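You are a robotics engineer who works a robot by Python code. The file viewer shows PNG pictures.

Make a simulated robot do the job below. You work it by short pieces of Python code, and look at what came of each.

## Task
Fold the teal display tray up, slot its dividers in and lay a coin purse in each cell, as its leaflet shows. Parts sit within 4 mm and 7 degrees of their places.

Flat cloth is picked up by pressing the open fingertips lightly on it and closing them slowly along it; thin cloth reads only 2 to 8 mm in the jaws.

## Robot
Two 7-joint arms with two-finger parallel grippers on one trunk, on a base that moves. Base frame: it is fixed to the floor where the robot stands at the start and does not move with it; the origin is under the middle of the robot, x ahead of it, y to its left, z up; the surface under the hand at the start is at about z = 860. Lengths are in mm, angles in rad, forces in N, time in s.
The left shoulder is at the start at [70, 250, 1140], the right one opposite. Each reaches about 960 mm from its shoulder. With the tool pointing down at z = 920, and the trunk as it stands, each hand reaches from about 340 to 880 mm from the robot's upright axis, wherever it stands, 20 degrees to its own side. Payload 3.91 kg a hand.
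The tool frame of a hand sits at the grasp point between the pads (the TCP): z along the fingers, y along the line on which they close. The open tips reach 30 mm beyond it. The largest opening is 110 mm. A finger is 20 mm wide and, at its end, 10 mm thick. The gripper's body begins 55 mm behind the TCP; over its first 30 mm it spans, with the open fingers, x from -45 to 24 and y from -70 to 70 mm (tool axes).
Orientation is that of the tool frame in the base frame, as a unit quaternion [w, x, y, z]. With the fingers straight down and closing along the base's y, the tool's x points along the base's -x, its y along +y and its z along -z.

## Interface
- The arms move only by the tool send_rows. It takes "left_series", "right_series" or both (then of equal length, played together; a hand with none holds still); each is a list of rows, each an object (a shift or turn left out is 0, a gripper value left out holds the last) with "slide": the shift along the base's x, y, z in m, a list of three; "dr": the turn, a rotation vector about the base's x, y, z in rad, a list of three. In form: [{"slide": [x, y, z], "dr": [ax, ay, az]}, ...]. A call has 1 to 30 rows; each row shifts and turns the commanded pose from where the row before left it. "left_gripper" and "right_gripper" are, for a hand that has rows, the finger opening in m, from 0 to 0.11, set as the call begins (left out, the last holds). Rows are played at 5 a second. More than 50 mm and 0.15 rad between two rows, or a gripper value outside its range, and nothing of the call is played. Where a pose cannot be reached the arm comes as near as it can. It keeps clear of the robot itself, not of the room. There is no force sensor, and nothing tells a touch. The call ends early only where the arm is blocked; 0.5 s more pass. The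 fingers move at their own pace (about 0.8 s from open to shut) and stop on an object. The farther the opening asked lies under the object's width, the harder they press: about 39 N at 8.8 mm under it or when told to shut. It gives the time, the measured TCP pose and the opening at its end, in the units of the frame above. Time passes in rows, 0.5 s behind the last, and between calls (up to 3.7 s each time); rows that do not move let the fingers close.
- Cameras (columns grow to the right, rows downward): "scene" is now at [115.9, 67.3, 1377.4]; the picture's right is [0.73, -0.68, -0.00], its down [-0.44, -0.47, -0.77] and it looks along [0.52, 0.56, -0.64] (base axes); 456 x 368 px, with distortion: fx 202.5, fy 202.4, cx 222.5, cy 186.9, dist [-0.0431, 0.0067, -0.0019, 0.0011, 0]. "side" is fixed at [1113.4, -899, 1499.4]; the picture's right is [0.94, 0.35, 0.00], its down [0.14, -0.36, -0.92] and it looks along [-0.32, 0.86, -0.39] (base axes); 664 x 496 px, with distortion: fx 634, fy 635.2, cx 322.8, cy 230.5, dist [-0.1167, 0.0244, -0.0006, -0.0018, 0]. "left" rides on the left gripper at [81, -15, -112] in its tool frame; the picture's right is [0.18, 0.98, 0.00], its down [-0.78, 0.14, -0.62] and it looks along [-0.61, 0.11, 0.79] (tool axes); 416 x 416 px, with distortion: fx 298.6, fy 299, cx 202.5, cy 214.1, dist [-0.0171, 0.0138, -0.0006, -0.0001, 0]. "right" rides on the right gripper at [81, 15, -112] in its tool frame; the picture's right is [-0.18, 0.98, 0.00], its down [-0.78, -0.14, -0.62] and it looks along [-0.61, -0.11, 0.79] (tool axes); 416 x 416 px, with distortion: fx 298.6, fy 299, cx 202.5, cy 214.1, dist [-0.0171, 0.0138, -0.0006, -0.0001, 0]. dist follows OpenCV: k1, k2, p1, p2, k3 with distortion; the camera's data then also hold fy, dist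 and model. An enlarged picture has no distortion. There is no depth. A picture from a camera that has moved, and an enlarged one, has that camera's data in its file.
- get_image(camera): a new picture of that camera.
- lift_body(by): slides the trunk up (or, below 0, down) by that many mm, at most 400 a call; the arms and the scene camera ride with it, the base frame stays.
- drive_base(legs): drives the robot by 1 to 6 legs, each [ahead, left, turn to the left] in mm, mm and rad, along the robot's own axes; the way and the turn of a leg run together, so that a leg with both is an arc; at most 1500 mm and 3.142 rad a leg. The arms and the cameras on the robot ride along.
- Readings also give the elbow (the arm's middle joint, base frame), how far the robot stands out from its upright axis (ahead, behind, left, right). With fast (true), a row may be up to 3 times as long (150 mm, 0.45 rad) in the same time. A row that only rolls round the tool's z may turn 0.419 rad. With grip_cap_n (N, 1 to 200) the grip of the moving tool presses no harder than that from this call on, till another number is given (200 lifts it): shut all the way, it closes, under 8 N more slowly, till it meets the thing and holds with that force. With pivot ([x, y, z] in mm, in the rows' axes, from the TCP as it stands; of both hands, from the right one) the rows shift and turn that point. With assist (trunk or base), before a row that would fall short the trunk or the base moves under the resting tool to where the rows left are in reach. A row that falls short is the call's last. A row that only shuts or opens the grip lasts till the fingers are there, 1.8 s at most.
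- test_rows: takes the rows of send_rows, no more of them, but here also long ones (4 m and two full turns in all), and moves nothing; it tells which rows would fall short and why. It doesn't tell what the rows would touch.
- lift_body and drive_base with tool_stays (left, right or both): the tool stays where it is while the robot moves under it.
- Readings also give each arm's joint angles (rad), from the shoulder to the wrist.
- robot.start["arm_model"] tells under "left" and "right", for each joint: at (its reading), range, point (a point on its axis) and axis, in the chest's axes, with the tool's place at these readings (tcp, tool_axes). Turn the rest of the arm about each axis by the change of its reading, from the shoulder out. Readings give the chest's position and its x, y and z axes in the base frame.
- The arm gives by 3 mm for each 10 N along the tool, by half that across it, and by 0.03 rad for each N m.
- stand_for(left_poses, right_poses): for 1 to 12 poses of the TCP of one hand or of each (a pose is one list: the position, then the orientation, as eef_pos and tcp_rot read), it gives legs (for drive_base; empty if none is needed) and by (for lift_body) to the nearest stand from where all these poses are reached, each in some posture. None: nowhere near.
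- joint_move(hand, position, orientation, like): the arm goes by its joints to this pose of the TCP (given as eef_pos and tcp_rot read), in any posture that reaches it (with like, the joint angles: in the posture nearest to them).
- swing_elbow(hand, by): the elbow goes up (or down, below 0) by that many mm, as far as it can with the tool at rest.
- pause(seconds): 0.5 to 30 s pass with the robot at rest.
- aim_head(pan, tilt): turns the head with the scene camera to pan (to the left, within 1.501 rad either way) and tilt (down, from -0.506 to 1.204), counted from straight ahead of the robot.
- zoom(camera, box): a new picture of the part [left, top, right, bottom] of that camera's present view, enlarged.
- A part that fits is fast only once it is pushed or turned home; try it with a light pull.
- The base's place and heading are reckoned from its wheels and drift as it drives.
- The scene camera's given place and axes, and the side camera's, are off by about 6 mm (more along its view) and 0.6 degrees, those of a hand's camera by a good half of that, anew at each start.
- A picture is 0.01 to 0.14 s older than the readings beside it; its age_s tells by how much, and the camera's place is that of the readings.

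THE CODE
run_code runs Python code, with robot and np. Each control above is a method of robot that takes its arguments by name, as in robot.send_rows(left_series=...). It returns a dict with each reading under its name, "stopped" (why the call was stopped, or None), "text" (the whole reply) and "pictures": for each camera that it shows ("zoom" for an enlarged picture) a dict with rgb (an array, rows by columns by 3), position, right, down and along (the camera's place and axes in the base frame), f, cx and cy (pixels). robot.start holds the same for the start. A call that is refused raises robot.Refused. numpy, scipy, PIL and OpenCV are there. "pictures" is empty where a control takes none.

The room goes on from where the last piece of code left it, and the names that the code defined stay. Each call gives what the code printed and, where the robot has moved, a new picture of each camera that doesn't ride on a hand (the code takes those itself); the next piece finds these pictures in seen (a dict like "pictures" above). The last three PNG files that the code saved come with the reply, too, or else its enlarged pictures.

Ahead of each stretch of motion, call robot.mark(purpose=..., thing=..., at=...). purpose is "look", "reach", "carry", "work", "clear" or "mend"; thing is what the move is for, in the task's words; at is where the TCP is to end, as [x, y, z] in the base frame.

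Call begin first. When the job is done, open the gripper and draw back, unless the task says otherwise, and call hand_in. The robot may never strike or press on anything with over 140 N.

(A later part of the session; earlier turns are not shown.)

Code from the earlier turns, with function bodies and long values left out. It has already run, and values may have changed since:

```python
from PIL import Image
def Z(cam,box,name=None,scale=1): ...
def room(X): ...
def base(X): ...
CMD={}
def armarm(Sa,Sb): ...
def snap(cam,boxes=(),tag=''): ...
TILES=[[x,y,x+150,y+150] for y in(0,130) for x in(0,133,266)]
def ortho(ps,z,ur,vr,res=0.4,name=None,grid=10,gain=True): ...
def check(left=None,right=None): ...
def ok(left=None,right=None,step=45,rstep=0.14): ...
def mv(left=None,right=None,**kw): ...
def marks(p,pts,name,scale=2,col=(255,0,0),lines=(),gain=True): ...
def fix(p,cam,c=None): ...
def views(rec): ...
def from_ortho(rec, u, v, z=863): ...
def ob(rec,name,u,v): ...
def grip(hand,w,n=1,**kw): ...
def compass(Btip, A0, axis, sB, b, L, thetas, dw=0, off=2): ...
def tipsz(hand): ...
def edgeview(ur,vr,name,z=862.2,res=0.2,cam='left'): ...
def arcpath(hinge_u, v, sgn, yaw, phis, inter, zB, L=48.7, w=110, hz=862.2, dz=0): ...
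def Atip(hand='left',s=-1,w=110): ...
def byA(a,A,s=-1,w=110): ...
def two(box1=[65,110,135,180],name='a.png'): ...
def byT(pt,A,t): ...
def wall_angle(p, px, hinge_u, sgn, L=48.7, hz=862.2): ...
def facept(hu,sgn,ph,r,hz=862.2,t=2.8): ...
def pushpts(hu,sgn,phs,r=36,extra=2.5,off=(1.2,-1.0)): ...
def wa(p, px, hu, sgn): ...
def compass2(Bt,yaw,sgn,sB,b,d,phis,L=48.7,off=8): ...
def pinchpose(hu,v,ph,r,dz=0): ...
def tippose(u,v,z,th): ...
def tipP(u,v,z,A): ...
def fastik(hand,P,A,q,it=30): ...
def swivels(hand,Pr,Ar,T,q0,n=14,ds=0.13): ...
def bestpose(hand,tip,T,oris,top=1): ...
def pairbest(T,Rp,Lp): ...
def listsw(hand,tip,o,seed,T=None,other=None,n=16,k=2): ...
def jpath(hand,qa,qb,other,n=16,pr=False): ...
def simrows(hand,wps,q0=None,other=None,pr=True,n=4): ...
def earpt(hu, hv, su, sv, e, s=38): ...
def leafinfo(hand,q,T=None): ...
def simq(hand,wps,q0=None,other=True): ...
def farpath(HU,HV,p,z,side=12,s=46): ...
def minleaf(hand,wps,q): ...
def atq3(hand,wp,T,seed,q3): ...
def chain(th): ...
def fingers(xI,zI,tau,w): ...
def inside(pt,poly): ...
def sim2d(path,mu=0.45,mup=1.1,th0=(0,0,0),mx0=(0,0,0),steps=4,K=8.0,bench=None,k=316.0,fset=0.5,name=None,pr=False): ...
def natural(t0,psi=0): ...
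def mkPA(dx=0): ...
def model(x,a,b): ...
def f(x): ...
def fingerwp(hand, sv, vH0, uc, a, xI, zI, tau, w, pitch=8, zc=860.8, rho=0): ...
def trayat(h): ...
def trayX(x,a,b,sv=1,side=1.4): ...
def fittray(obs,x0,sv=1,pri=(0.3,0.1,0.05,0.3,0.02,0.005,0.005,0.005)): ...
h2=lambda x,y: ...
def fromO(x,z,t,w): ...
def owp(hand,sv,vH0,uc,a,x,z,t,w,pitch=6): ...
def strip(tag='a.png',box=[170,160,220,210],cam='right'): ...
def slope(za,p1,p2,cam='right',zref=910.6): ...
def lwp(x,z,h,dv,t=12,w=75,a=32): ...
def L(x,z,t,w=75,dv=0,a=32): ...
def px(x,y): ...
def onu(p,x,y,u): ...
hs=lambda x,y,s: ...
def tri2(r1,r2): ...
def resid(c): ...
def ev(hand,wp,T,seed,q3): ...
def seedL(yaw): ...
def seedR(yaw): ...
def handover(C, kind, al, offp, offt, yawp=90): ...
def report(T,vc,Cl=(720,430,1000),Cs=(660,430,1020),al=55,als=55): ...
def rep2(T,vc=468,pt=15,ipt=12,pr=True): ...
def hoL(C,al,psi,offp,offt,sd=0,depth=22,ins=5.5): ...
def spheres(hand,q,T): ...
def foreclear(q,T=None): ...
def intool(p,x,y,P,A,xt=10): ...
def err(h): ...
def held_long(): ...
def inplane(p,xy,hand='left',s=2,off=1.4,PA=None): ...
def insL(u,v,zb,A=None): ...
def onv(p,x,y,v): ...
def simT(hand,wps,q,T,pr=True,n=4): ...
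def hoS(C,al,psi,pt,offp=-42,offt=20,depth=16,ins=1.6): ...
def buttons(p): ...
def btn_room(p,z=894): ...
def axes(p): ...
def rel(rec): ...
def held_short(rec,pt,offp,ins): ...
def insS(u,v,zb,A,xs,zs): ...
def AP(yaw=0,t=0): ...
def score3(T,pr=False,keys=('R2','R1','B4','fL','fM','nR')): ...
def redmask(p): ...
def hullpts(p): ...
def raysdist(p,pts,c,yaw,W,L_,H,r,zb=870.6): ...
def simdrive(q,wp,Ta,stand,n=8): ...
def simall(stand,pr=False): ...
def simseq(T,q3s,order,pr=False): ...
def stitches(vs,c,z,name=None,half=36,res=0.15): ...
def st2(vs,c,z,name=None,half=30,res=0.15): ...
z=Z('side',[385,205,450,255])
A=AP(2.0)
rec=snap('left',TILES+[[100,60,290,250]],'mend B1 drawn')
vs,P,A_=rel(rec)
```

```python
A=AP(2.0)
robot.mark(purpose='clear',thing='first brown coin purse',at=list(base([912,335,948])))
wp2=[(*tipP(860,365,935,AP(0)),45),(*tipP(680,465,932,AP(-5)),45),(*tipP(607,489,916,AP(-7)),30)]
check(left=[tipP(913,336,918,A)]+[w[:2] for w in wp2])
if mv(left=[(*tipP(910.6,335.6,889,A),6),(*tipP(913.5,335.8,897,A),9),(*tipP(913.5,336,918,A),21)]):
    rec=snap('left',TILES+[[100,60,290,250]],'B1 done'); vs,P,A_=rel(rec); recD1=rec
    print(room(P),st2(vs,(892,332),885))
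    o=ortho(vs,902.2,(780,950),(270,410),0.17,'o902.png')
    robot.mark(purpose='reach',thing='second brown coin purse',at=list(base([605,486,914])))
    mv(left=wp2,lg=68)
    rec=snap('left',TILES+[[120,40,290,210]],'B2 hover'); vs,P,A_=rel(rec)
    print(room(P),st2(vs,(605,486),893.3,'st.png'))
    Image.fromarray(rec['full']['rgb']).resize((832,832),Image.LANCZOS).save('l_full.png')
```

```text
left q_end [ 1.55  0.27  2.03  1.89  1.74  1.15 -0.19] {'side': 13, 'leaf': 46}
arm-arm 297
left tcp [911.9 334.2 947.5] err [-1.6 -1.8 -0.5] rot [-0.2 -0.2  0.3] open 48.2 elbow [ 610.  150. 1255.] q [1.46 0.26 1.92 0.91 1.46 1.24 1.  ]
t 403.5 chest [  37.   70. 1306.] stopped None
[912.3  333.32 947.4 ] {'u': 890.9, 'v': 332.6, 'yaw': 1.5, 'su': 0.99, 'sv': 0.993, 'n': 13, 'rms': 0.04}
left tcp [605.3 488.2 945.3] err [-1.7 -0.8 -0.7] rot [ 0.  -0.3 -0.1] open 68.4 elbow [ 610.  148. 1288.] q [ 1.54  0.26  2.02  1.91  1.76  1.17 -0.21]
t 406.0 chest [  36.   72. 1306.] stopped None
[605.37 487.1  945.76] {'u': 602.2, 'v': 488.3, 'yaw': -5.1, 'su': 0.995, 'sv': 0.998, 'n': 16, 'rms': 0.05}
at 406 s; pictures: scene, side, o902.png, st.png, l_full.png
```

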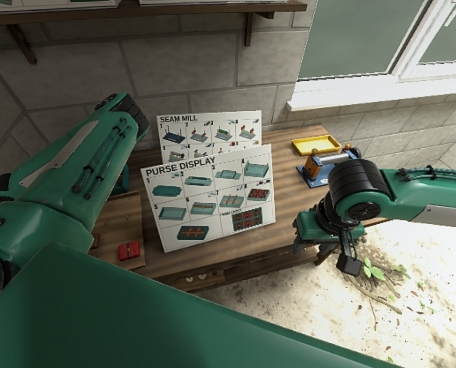

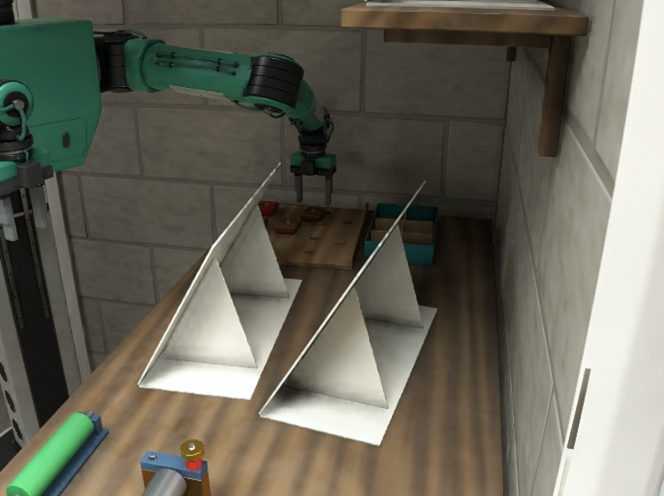

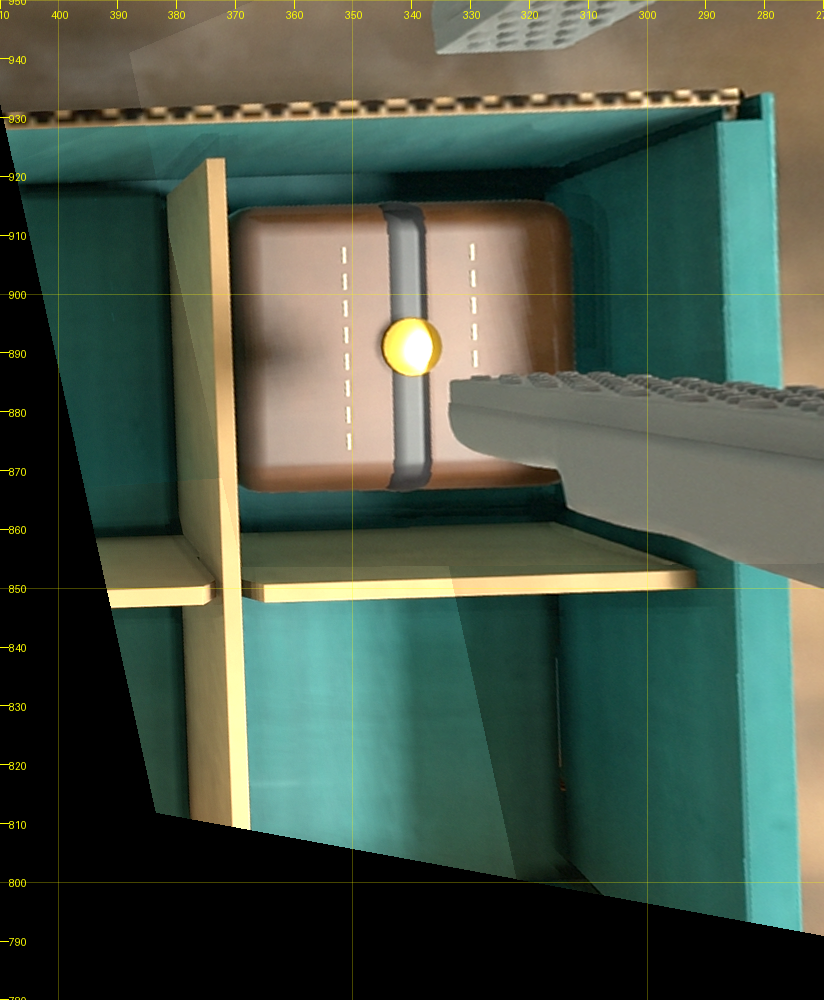

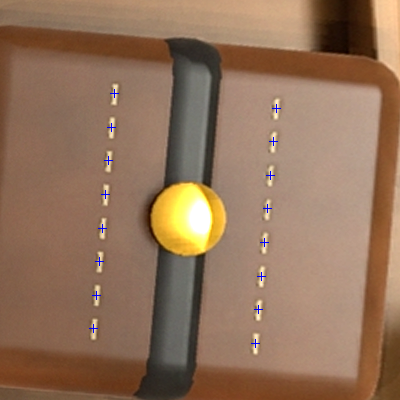

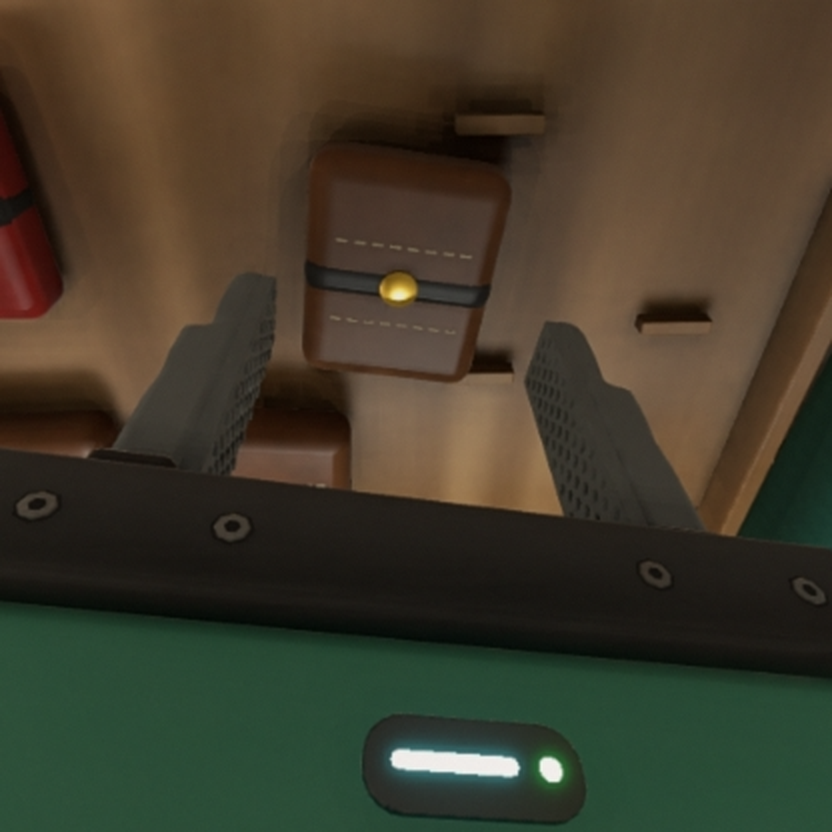

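```python
def zfit(vs,c,z):
    s=st2(vs,c,z)
    if s is None: return None
    cam=room(vs[0]['position'])
    for it in range(2):
        k=(s['su']/0.998+s['sv']/1.003)/2; z=cam[2]-(cam[2]-z)/k
        s=st2(vs,(s['u'],s['v']),z)
    s['z']=round(float(z),1); return s
def lpic(rec,name='l_full.png'): Image.fromarray(rec['full']['rgb']).resize((832,832),Image.LANCZOS).save(name)
PB=[120,40,290,230]
def pick(u,v,z,yaw,tag):
    A=AP(yaw)
    if not mv(left=[tipP(u,v,z,A)],step=16): return
    grip('left',50.5,1)
    rec=snap('left',[PB],tag+' held'); vs,P,A_=rel(rec); s=zfit(vs,room(P)[:2],room(P)[2]-21.7)
    print(room(P),s,'rel',np.array([s['u'],s['v'],s['z']])-room(P)); lpic(rec); return rec
print(zfit(vs,(602,488),893.3))
r_=pick(604.2,489.5,884.7,-5.1,'B2')
check(left=[tipP(604,489,935,AP(-5)),tipP(886,492,930,AP(2))])
```

```text
{'u': 602.2, 'v': 488.0, 'yaw': -5.1, 'su': 0.999, 'sv': 1.002, 'n': 16, 'rms': 0.06, 'z': 892.6}
left tcp [604.1 488.2 913.7] err [-0.1 -1.3 -1. ] rot [-0.1 -0.2 -0.3] open 68.4 elbow [ 611.  156. 1270.] q [ 1.49  0.27  2.08  1.87  1.81  1.13 -0.19]
t 406.7 chest [  36.   72. 1306.] stopped None
left tcp [604.6 486.9 915. ] err [ 0.4 -2.6  0.3] rot [-0.  -0.2 -0.3] open 55.0 elbow [ 610.  155. 1266.] q [ 1.49  0.27  2.08  1.87  1.81  1.13 -0.18]
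t 407.3 chest [  36.   71. 1306.] stopped None
[604.41 486.25 914.69] {'u': 603.9, 'v': 488.0, 'yaw': -5.1, 'su': 0.998, 'sv': 1.002, 'n': 16, 'rms': 0.04, 'z': 894.0} rel [ -0.51   1.75 -20.69]
left q_end [1.43 0.52 1.91 0.81 1.47 1.29 0.82] {'side': 12}
arm-arm 311
at 407 s; pictures: scene, side, l_full.png
```

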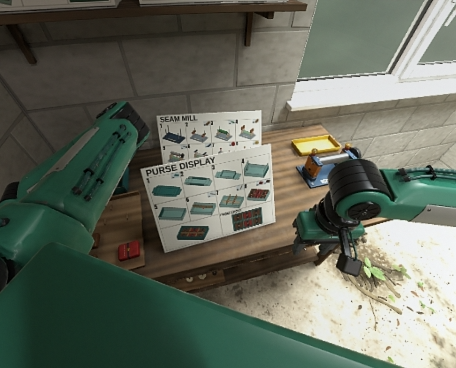

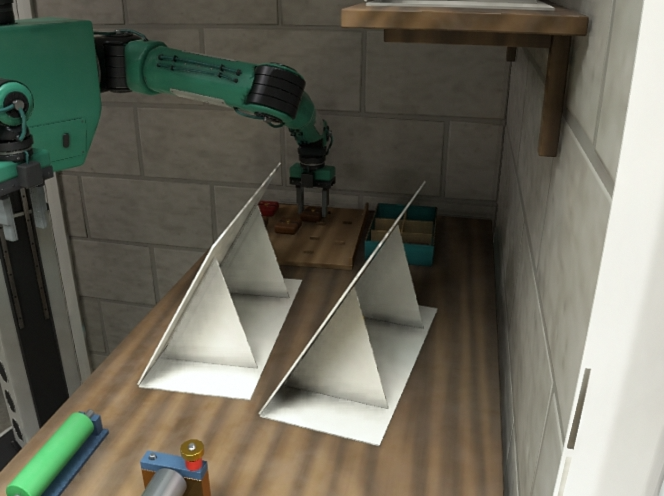

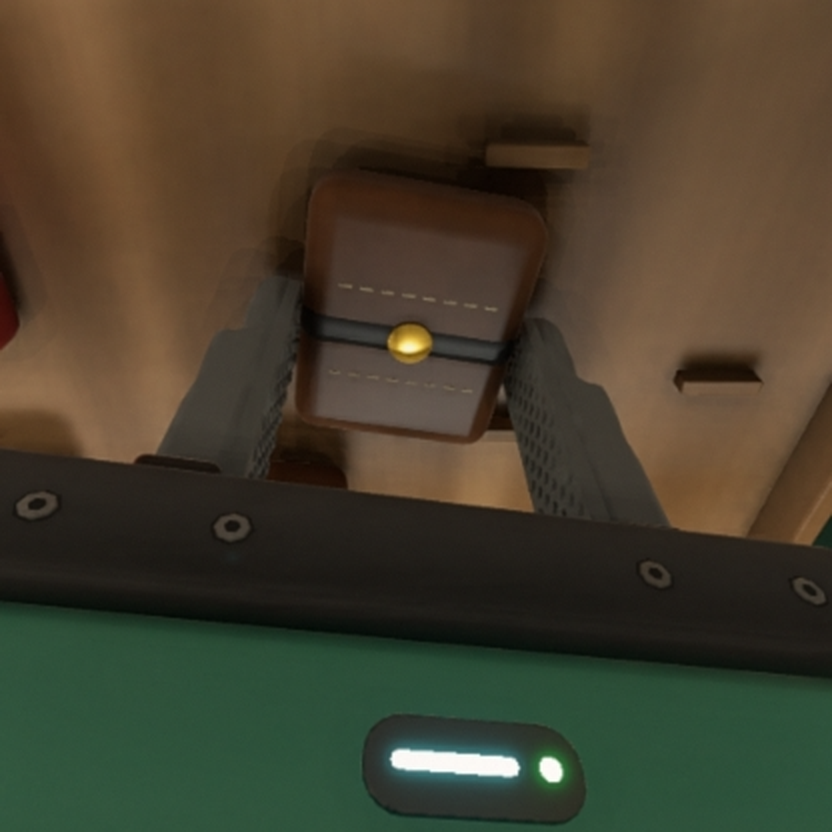

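```python
robot.mark(purpose='carry',thing='second brown coin purse to the far left end cell',at=list(base([884.5,491,940])))
mv(left=[(*tipP(604.5,489.5,905,AP(-5)),21),(*tipP(630,489,932,AP(-4)),38),(*tipP(700,489,939,AP(-2)),45),(*tipP(858,491,936,AP(1.6)),45),(*tipP(886.3,492,928,AP(2)),25)])
def hov(tag,ur,vr):
    global rec,vs,P
    rec=snap('left',TILES+[PB],tag); vs,P,A_=rel(rec); s=zfit(vs[:1]+vs[-1:],room(P)[:2],room(P)[2]-21)
    print(room(P),s); lpic(rec)
    ortho(vs,902.2,ur,vr,0.17,'o902.png'); ortho(vs,862.2,ur,vr,0.17,'o862.png')
hov('B2 over fL',(770,945),(425,570))
```

```text
left tcp [883.3 489.1 957.5] err [-3.  -2.9 -0.5] rot [-0.3 -0.1 -0.1] open 55.0 elbow [ 620.  248. 1254.] q [1.43 0.5  1.91 0.85 1.49 1.28 0.79]
t 410.2 chest [  37.   72. 1306.] stopped None
[884.04 489.38 957.54] {'u': 883.4, 'v': 490.8, 'yaw': 2.1, 'su': 0.996, 'sv': 1.007, 'n': 16, 'rms': 0.04, 'z': 936.6}
at 410 s; pictures: scene, side, l_full.png, o902.png, o862.png
```

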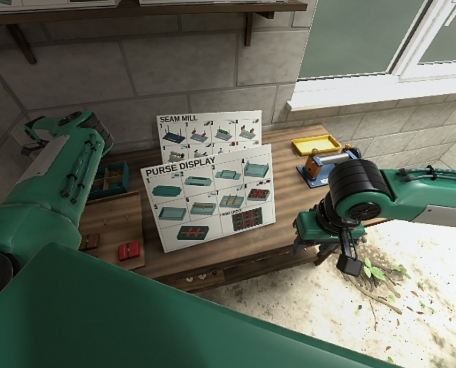

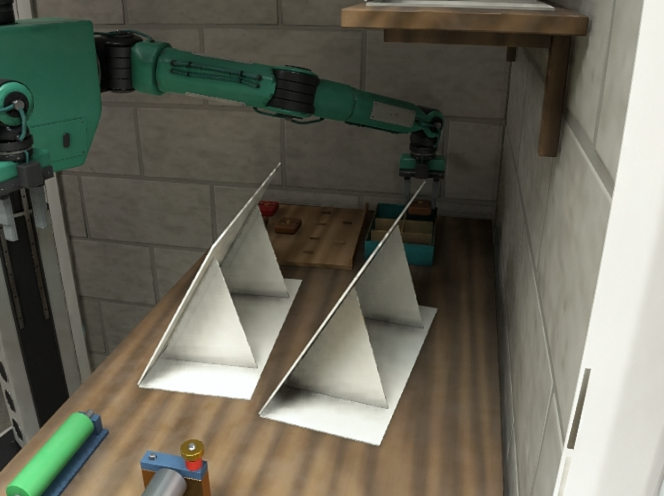

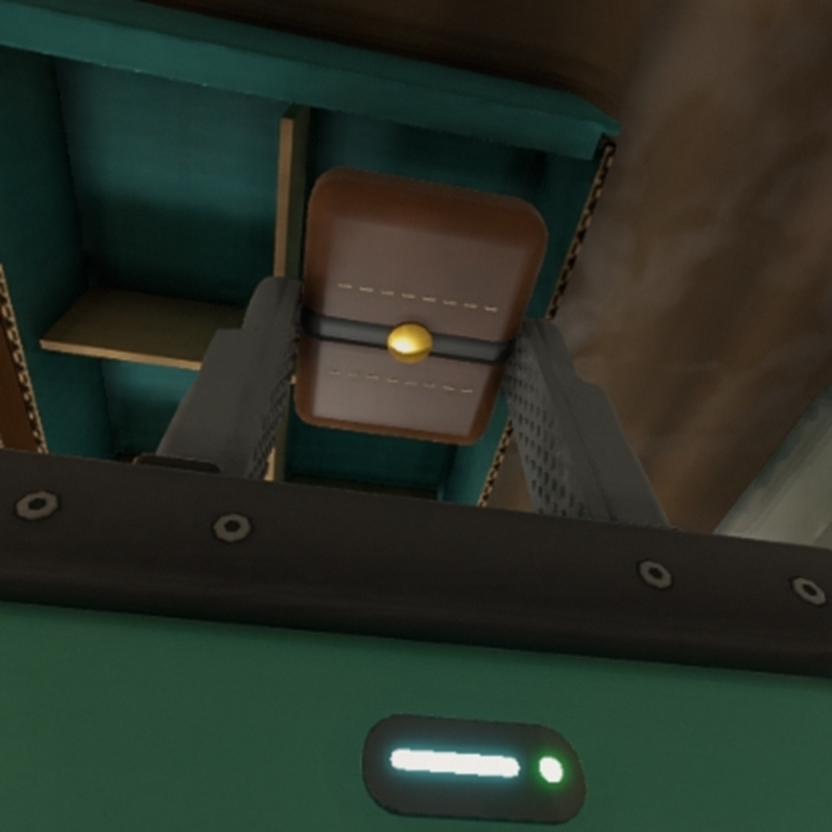

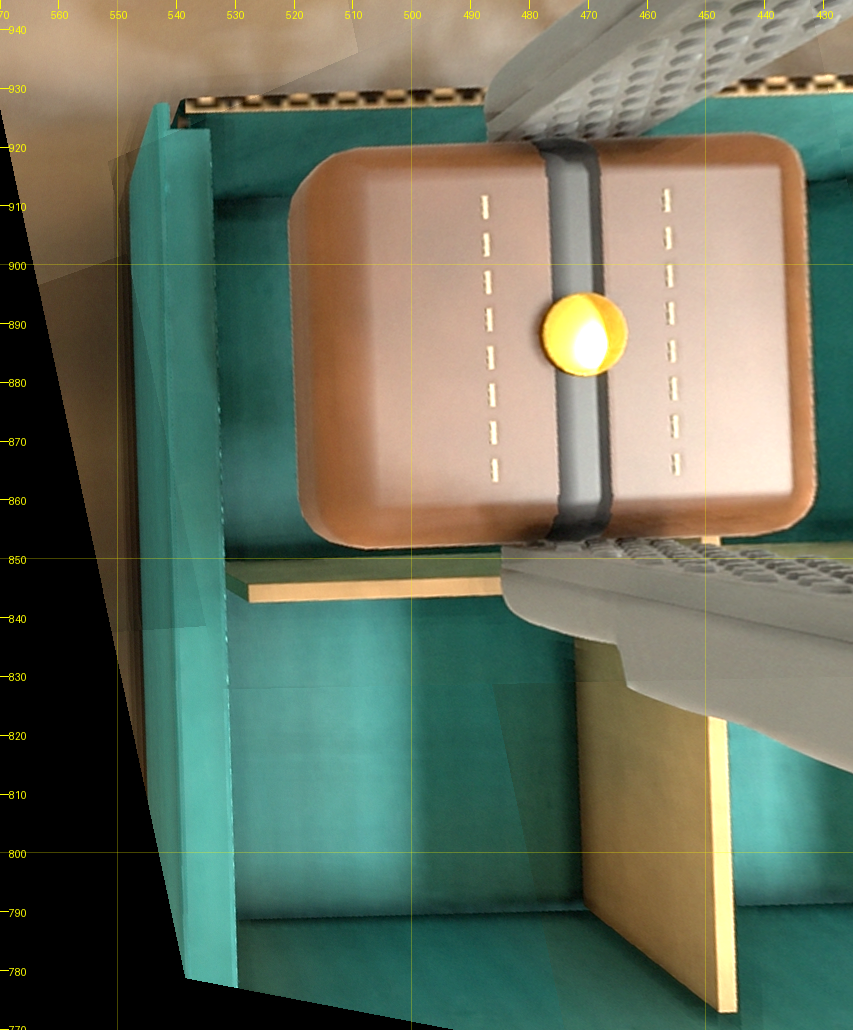

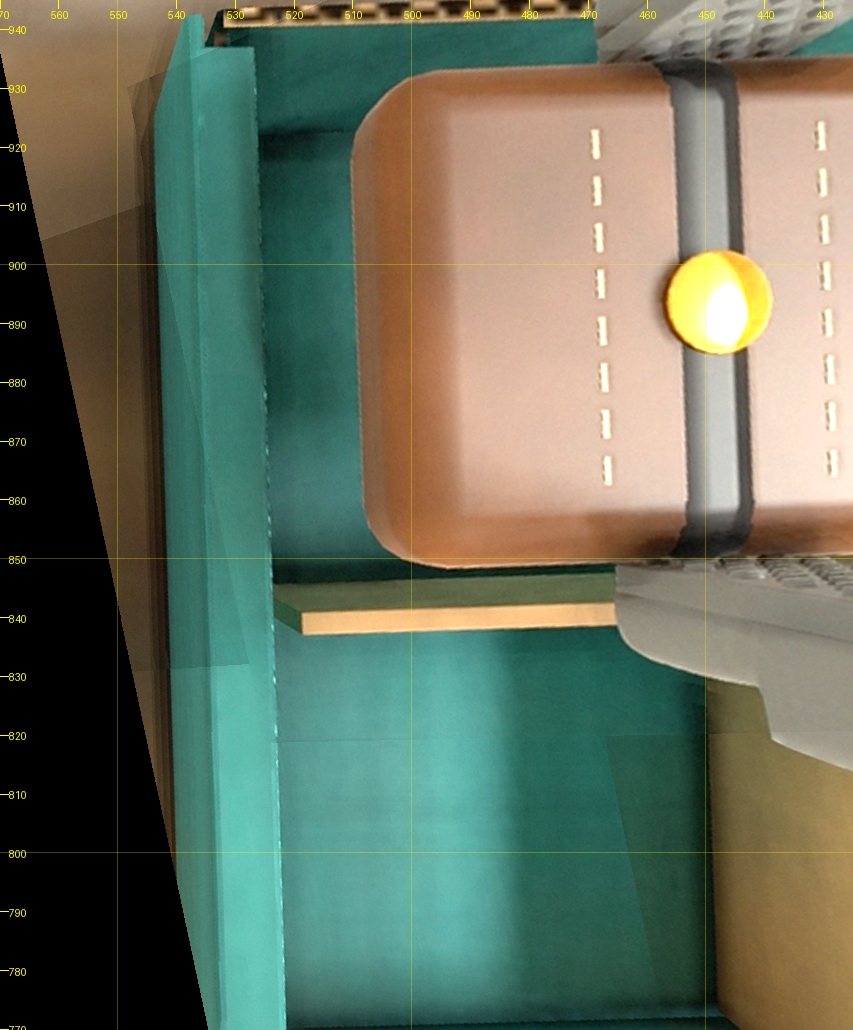

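```python
mv(left=[tipP(888.1,493.7,910.5,AP(2))],step=10)
rec=snap('left',TILES+[PB],'B2 in fL'); vs,P,A_=rel(rec); print(room(P),zfit(vs[:1]+vs[-1:],room(P)[:2],room(P)[2]-21))
ortho(vs,902.2,(770,945),(425,570),0.17,'o902.png')
z=Z('side',[395,180,450,225]); Image.fromarray(z['rgb']).save('s_z.png')
```

```text
left tcp [886.1 490.1 941.6] err [-2.  -3.6  1.1] rot [-0.3 -0.1 -0.1] open 55.0 elbow [ 617.  256. 1240.] q [1.4  0.52 1.93 0.81 1.5  1.27 0.81]
t 411.1 chest [  37.   72. 1306.] stopped None
[887.36 490.29 941.06] {'u': 886.7, 'v': 491.8, 'yaw': 2.3, 'su': 0.995, 'sv': 1.005, 'n': 16, 'rms': 0.06, 'z': 920.3}
at 411 s; pictures: scene, side, o902.png, s_z.png
```

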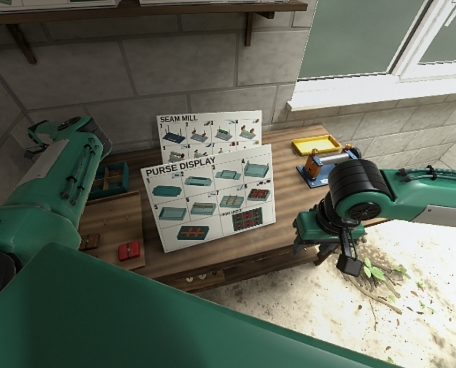

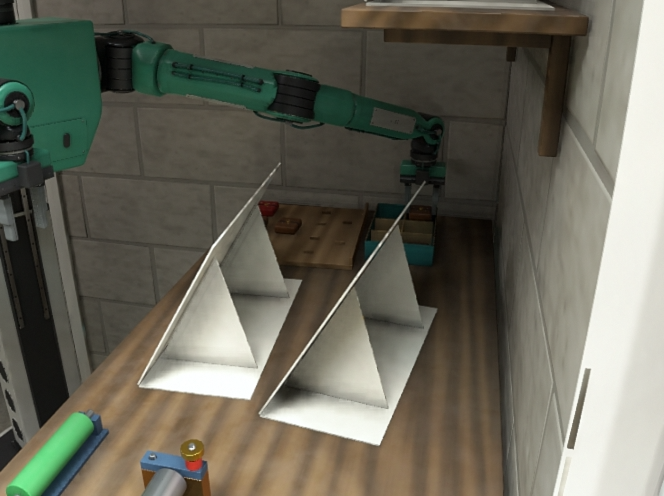

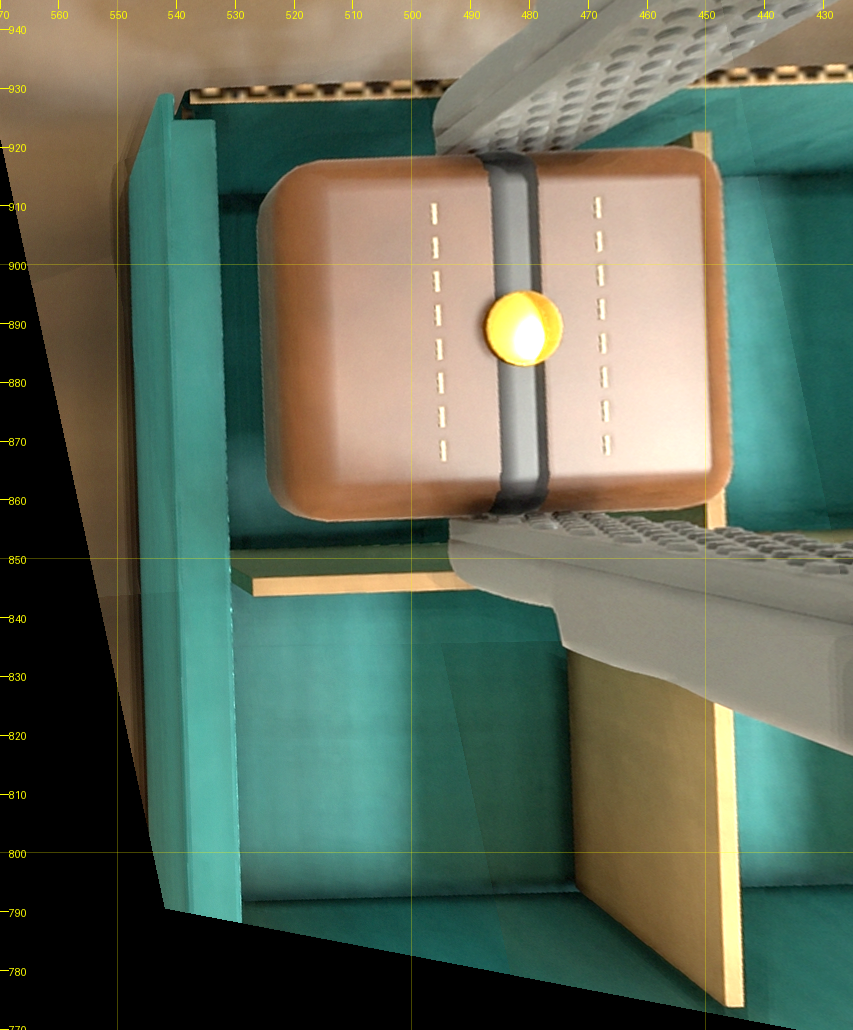

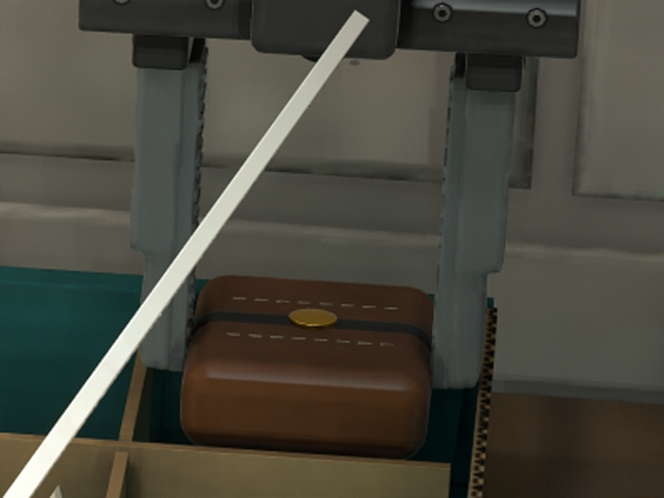

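```python
def release(thing,tag,ur,vr):
    global rec,vs,P
    robot.mark(purpose='clear',thing=thing,at=list(CMD['left'][0]))
    grip('left',68,1)
    rec=snap('left',TILES+[[120,60,290,250]],tag); vs,P,A_=rel(rec)
    print(room(P),zfit(vs[:1]+vs[-1:],room(P)[:2],884.5)); lpic(rec)
    ortho(vs,902.2,ur,vr,0.17,'o902.png')
release('second brown coin purse','B2 released',(770,945),(425,570))
wp=[(*tipP(886,492,922,AP(2)),12),(*tipP(850,480,934,AP(2)),40),(*tipP(620,412,930,AP(0)),45),(*tipP(561.5,397,916,AP(-0.9)),32)]
check(left=[w[:2] for w in wp])
```

```text
left tcp [886.1 489.7 941.3] err [-2.  -4.   0.8] rot [-0.  -0.2  0. ] open 68.2 elbow [ 619.  253. 1238.] q [1.4  0.52 1.93 0.81 1.5  1.27 0.81]
t 411.7 chest [  37.   72. 1306.] stopped None
[886.25 490.6  940.65] {'u': 885.3, 'v': 492.4, 'yaw': 2.2, 'su': 0.999, 'sv': 1.002, 'n': 15, 'rms': 0.06, 'z': 883.8}
left q_end [ 1.58  0.03  2.09  2.14  1.87  1.13 -0.13] {'side': 11}
arm-arm 259
at 412 s; pictures: scene, side, l_full.png, o902.png
```

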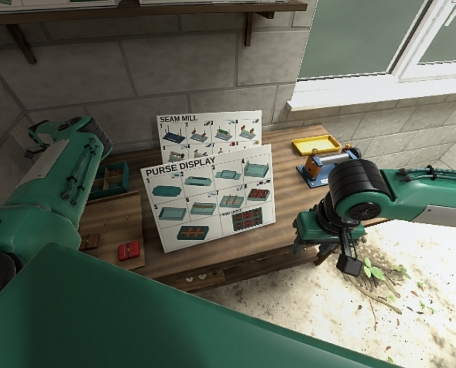

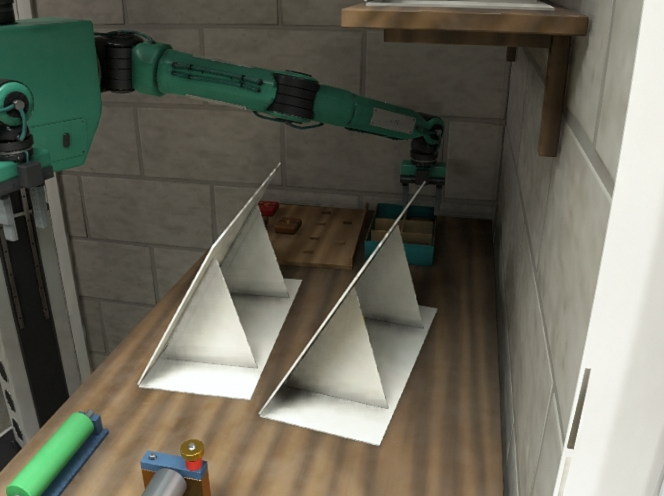

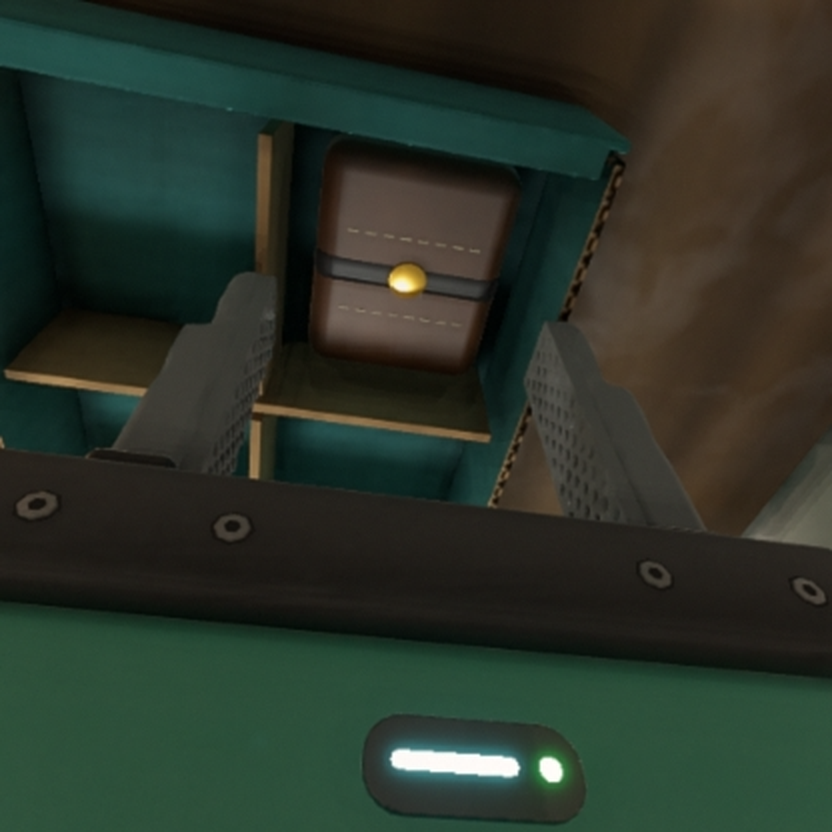

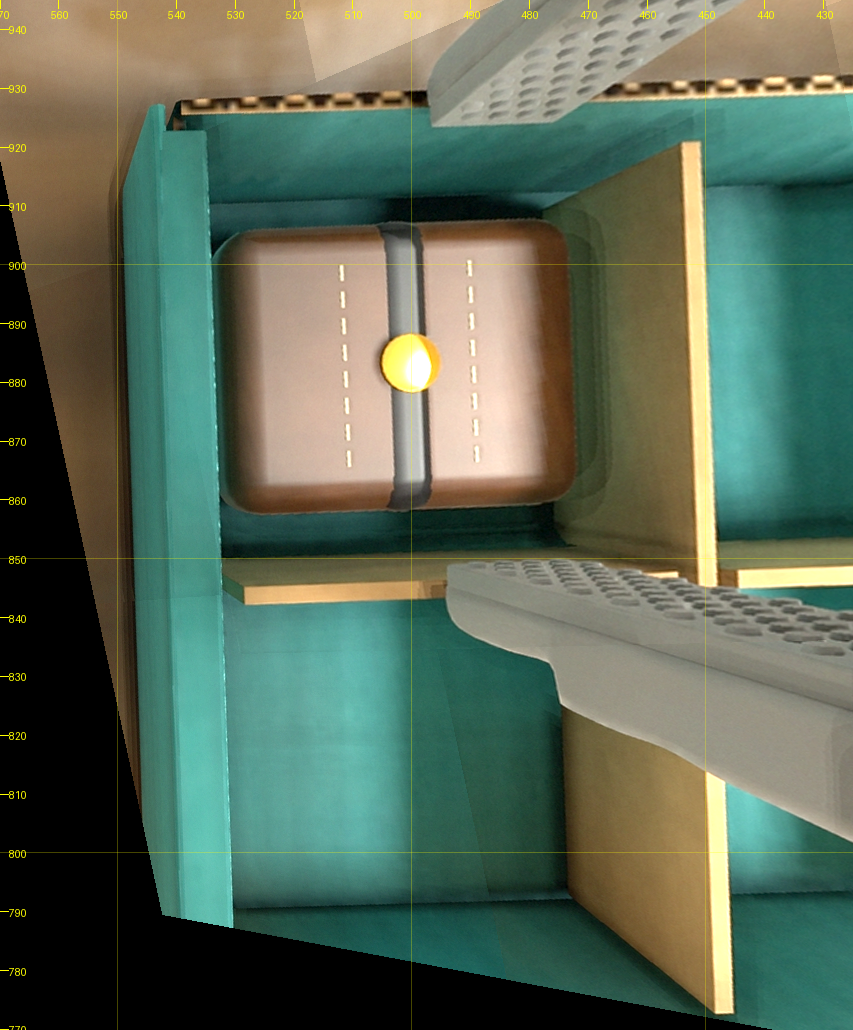

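```python
def reach(thing,wp,c,tag):
    global rec,vs,P
    robot.mark(purpose='reach',thing=thing,at=list(base([c[0],c[1],914])))
    if not mv(left=wp): return
    rec=snap('left',TILES+[[120,40,290,210]],tag); vs,P,A_=rel(rec)
    s=zfit(vs[:1]+vs[-1:],c,893.3); print(room(P),s); lpic(rec)
    d=np.array([s['u'],s['v'],s['z']])-room(P); cm=room(CMD['left'][0])
    print('delta',d,'-> cmd tip',cm[0]+d[0]+0.6,cm[1]+d[1]-0.5,cm[2]-30+d[2]+21.3)
reach('third brown coin purse',wp,(559.9,394.8),'B3 hover')
```

```text
left tcp [560.2 394.6 945.4] err [-1.3 -2.4 -0.6] rot [ 0.2 -0.1  0. ] open 68.2 elbow [ 576.   58. 1294.] q [ 1.56  0.02  2.09  2.15  1.89  1.15 -0.13]
t 414.7 chest [  36.   70. 1306.] stopped None
[561.19 394.17 945.41] {'u': 560.4, 'v': 396.4, 'yaw': -0.6, 'su': 0.997, 'sv': 1.003, 'n': 15, 'rms': 0.06, 'z': 891.9}
delta [ -0.79   2.23 -53.51] -> cmd tip 561.3123292895015 398.73088290117005 883.788945951471
at 415 s; pictures: scene, side, l_full.png
```

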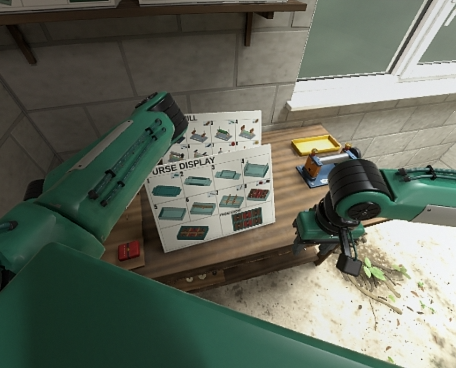

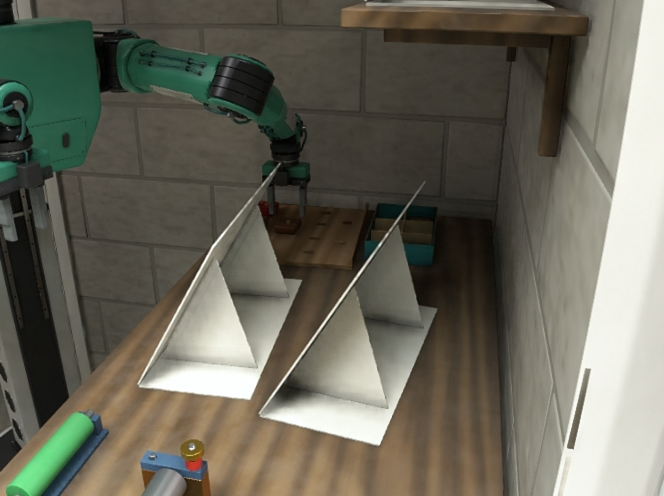

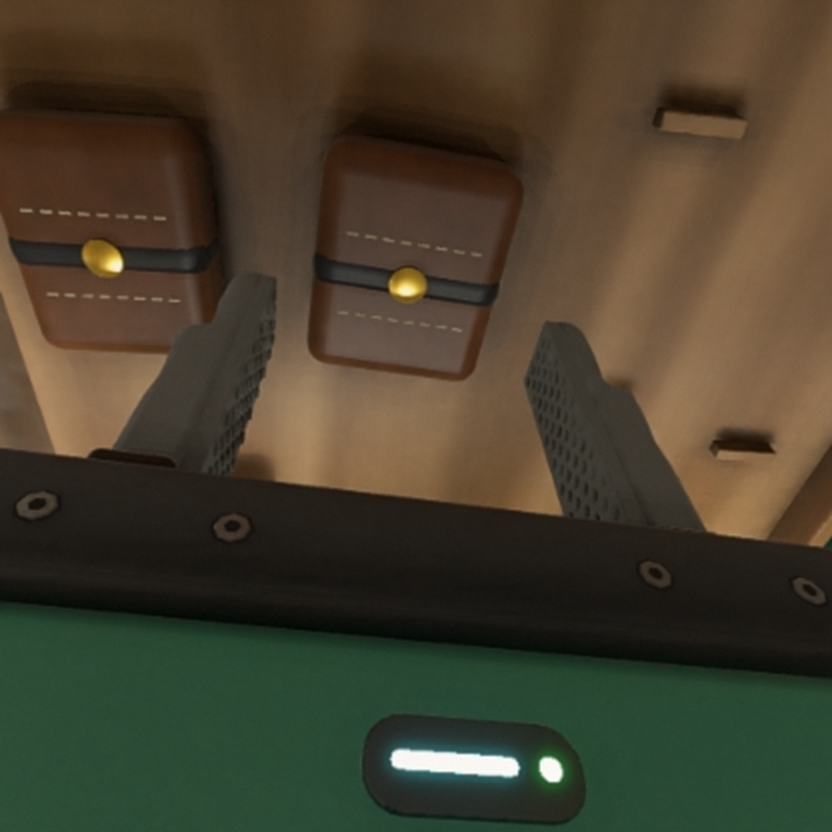

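```python
print('B4',zfit(vs[:1]+[vs[1],vs[4]],(476,390),893))
r_=pick(561.0,398.3,884.4,-0.6,'B3')
check(left=[tipP(561,398,935,AP(0)),tipP(811,491,930,AP(2))])
```

```text
B4 {'u': 473.6, 'v': 391.3, 'yaw': 5.4, 'su': 1.001, 'sv': 1.001, 'n': 16, 'rms': 0.06, 'z': 892.7}
left tcp [561.  395.1 913.3] err [ 0.  -3.2 -1.1] rot [ 0.3 -0.   0.3] open 68.2 elbow [ 579.   68. 1272.] q [ 1.51  0.04  2.14  2.1   1.95  1.12 -0.13]
t 415.7 chest [  36.   70. 1306.] stopped None
left tcp [561.  395.1 913.5] err [ 0.  -3.2 -0.9] rot [0.4 0.  0.3] open 54.9 elbow [ 579.   68. 1270.] q [ 1.51  0.04  2.14  2.1   1.95  1.12 -0.13]
t 416.2 chest [  36.   70. 1306.] stopped None
[560.57 394.94 913.45] {'u': 560.0, 'v': 395.7, 'yaw': -0.5, 'su': 0.996, 'sv': 1.003, 'n': 15, 'rms': 0.08, 'z': 893.2} rel [ -0.57   0.76 -20.25]
left q_end [1.49 0.38 1.93 1.21 1.53 1.24 0.56] {'side': 13}
arm-arm 256
at 416 s; pictures: scene, side, l_full.png
```

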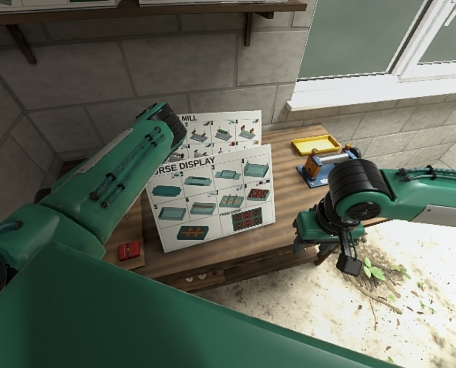

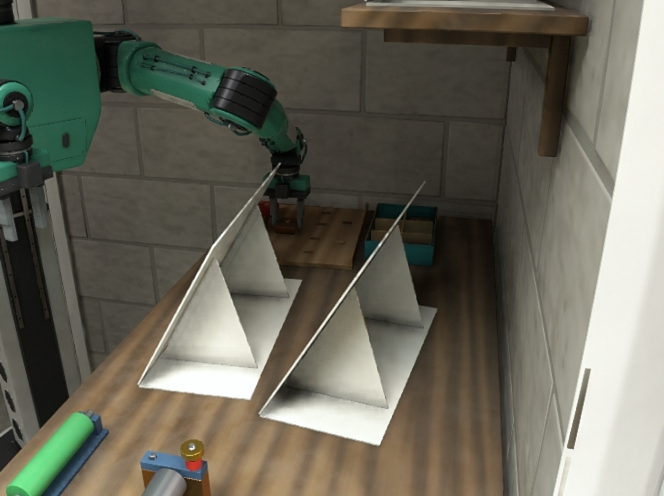

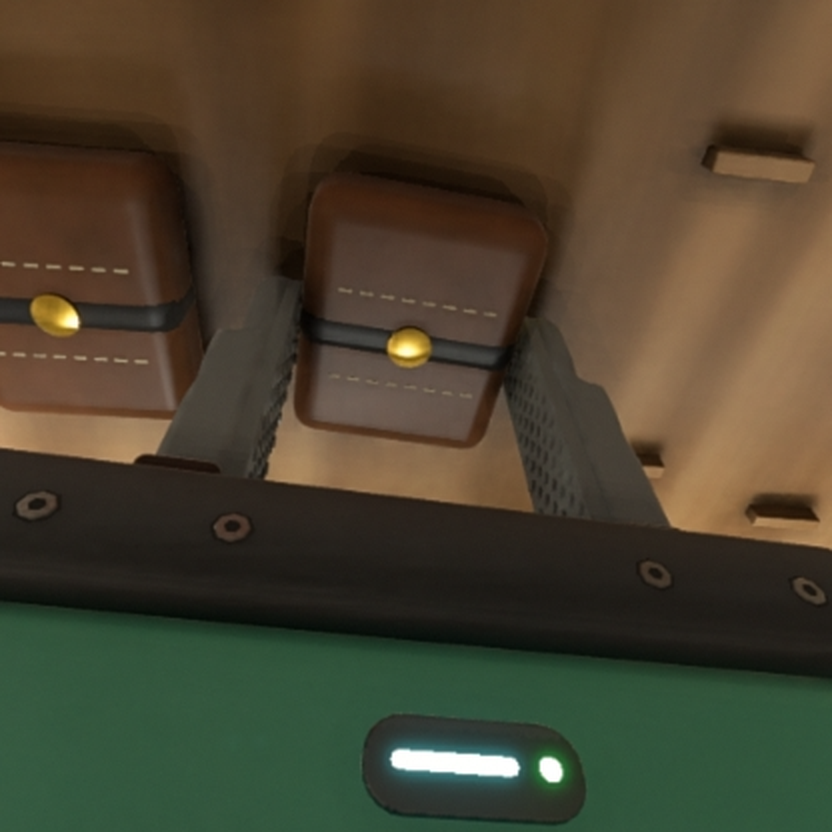

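```python
robot.mark(purpose='carry',thing='third brown coin purse to the near left end cell',at=list(base([808.5,489,940])))
mv(left=[(*tipP(561.5,398.5,905,AP(-0.5)),21),(*tipP(585,407,932,AP(0)),38),(*tipP(650,432,939,AP(0.7)),45),(*tipP(785,483,936,AP(1.8)),45),(*tipP(811,491.7,928,AP(2)),25)])
hov('B3 over nL',(750,925),(425,570))
```

```text
left tcp [809.4 489.2 957.5] err [-1.6 -2.5 -0.5] rot [ 0.1 -0.1 -0.2] open 54.9 elbow [ 620.  193. 1271.] q [1.49 0.37 1.92 1.24 1.55 1.24 0.54]
t 419.3 chest [  37.   71. 1306.] stopped None
[809.96 489.08 957.32] {'u': 809.3, 'v': 489.8, 'yaw': 1.6, 'su': 0.999, 'sv': 1.004, 'n': 16, 'rms': 0.05, 'z': 937.4}
at 419 s; pictures: scene, side, l_full.png, o902.png, o862.png
```

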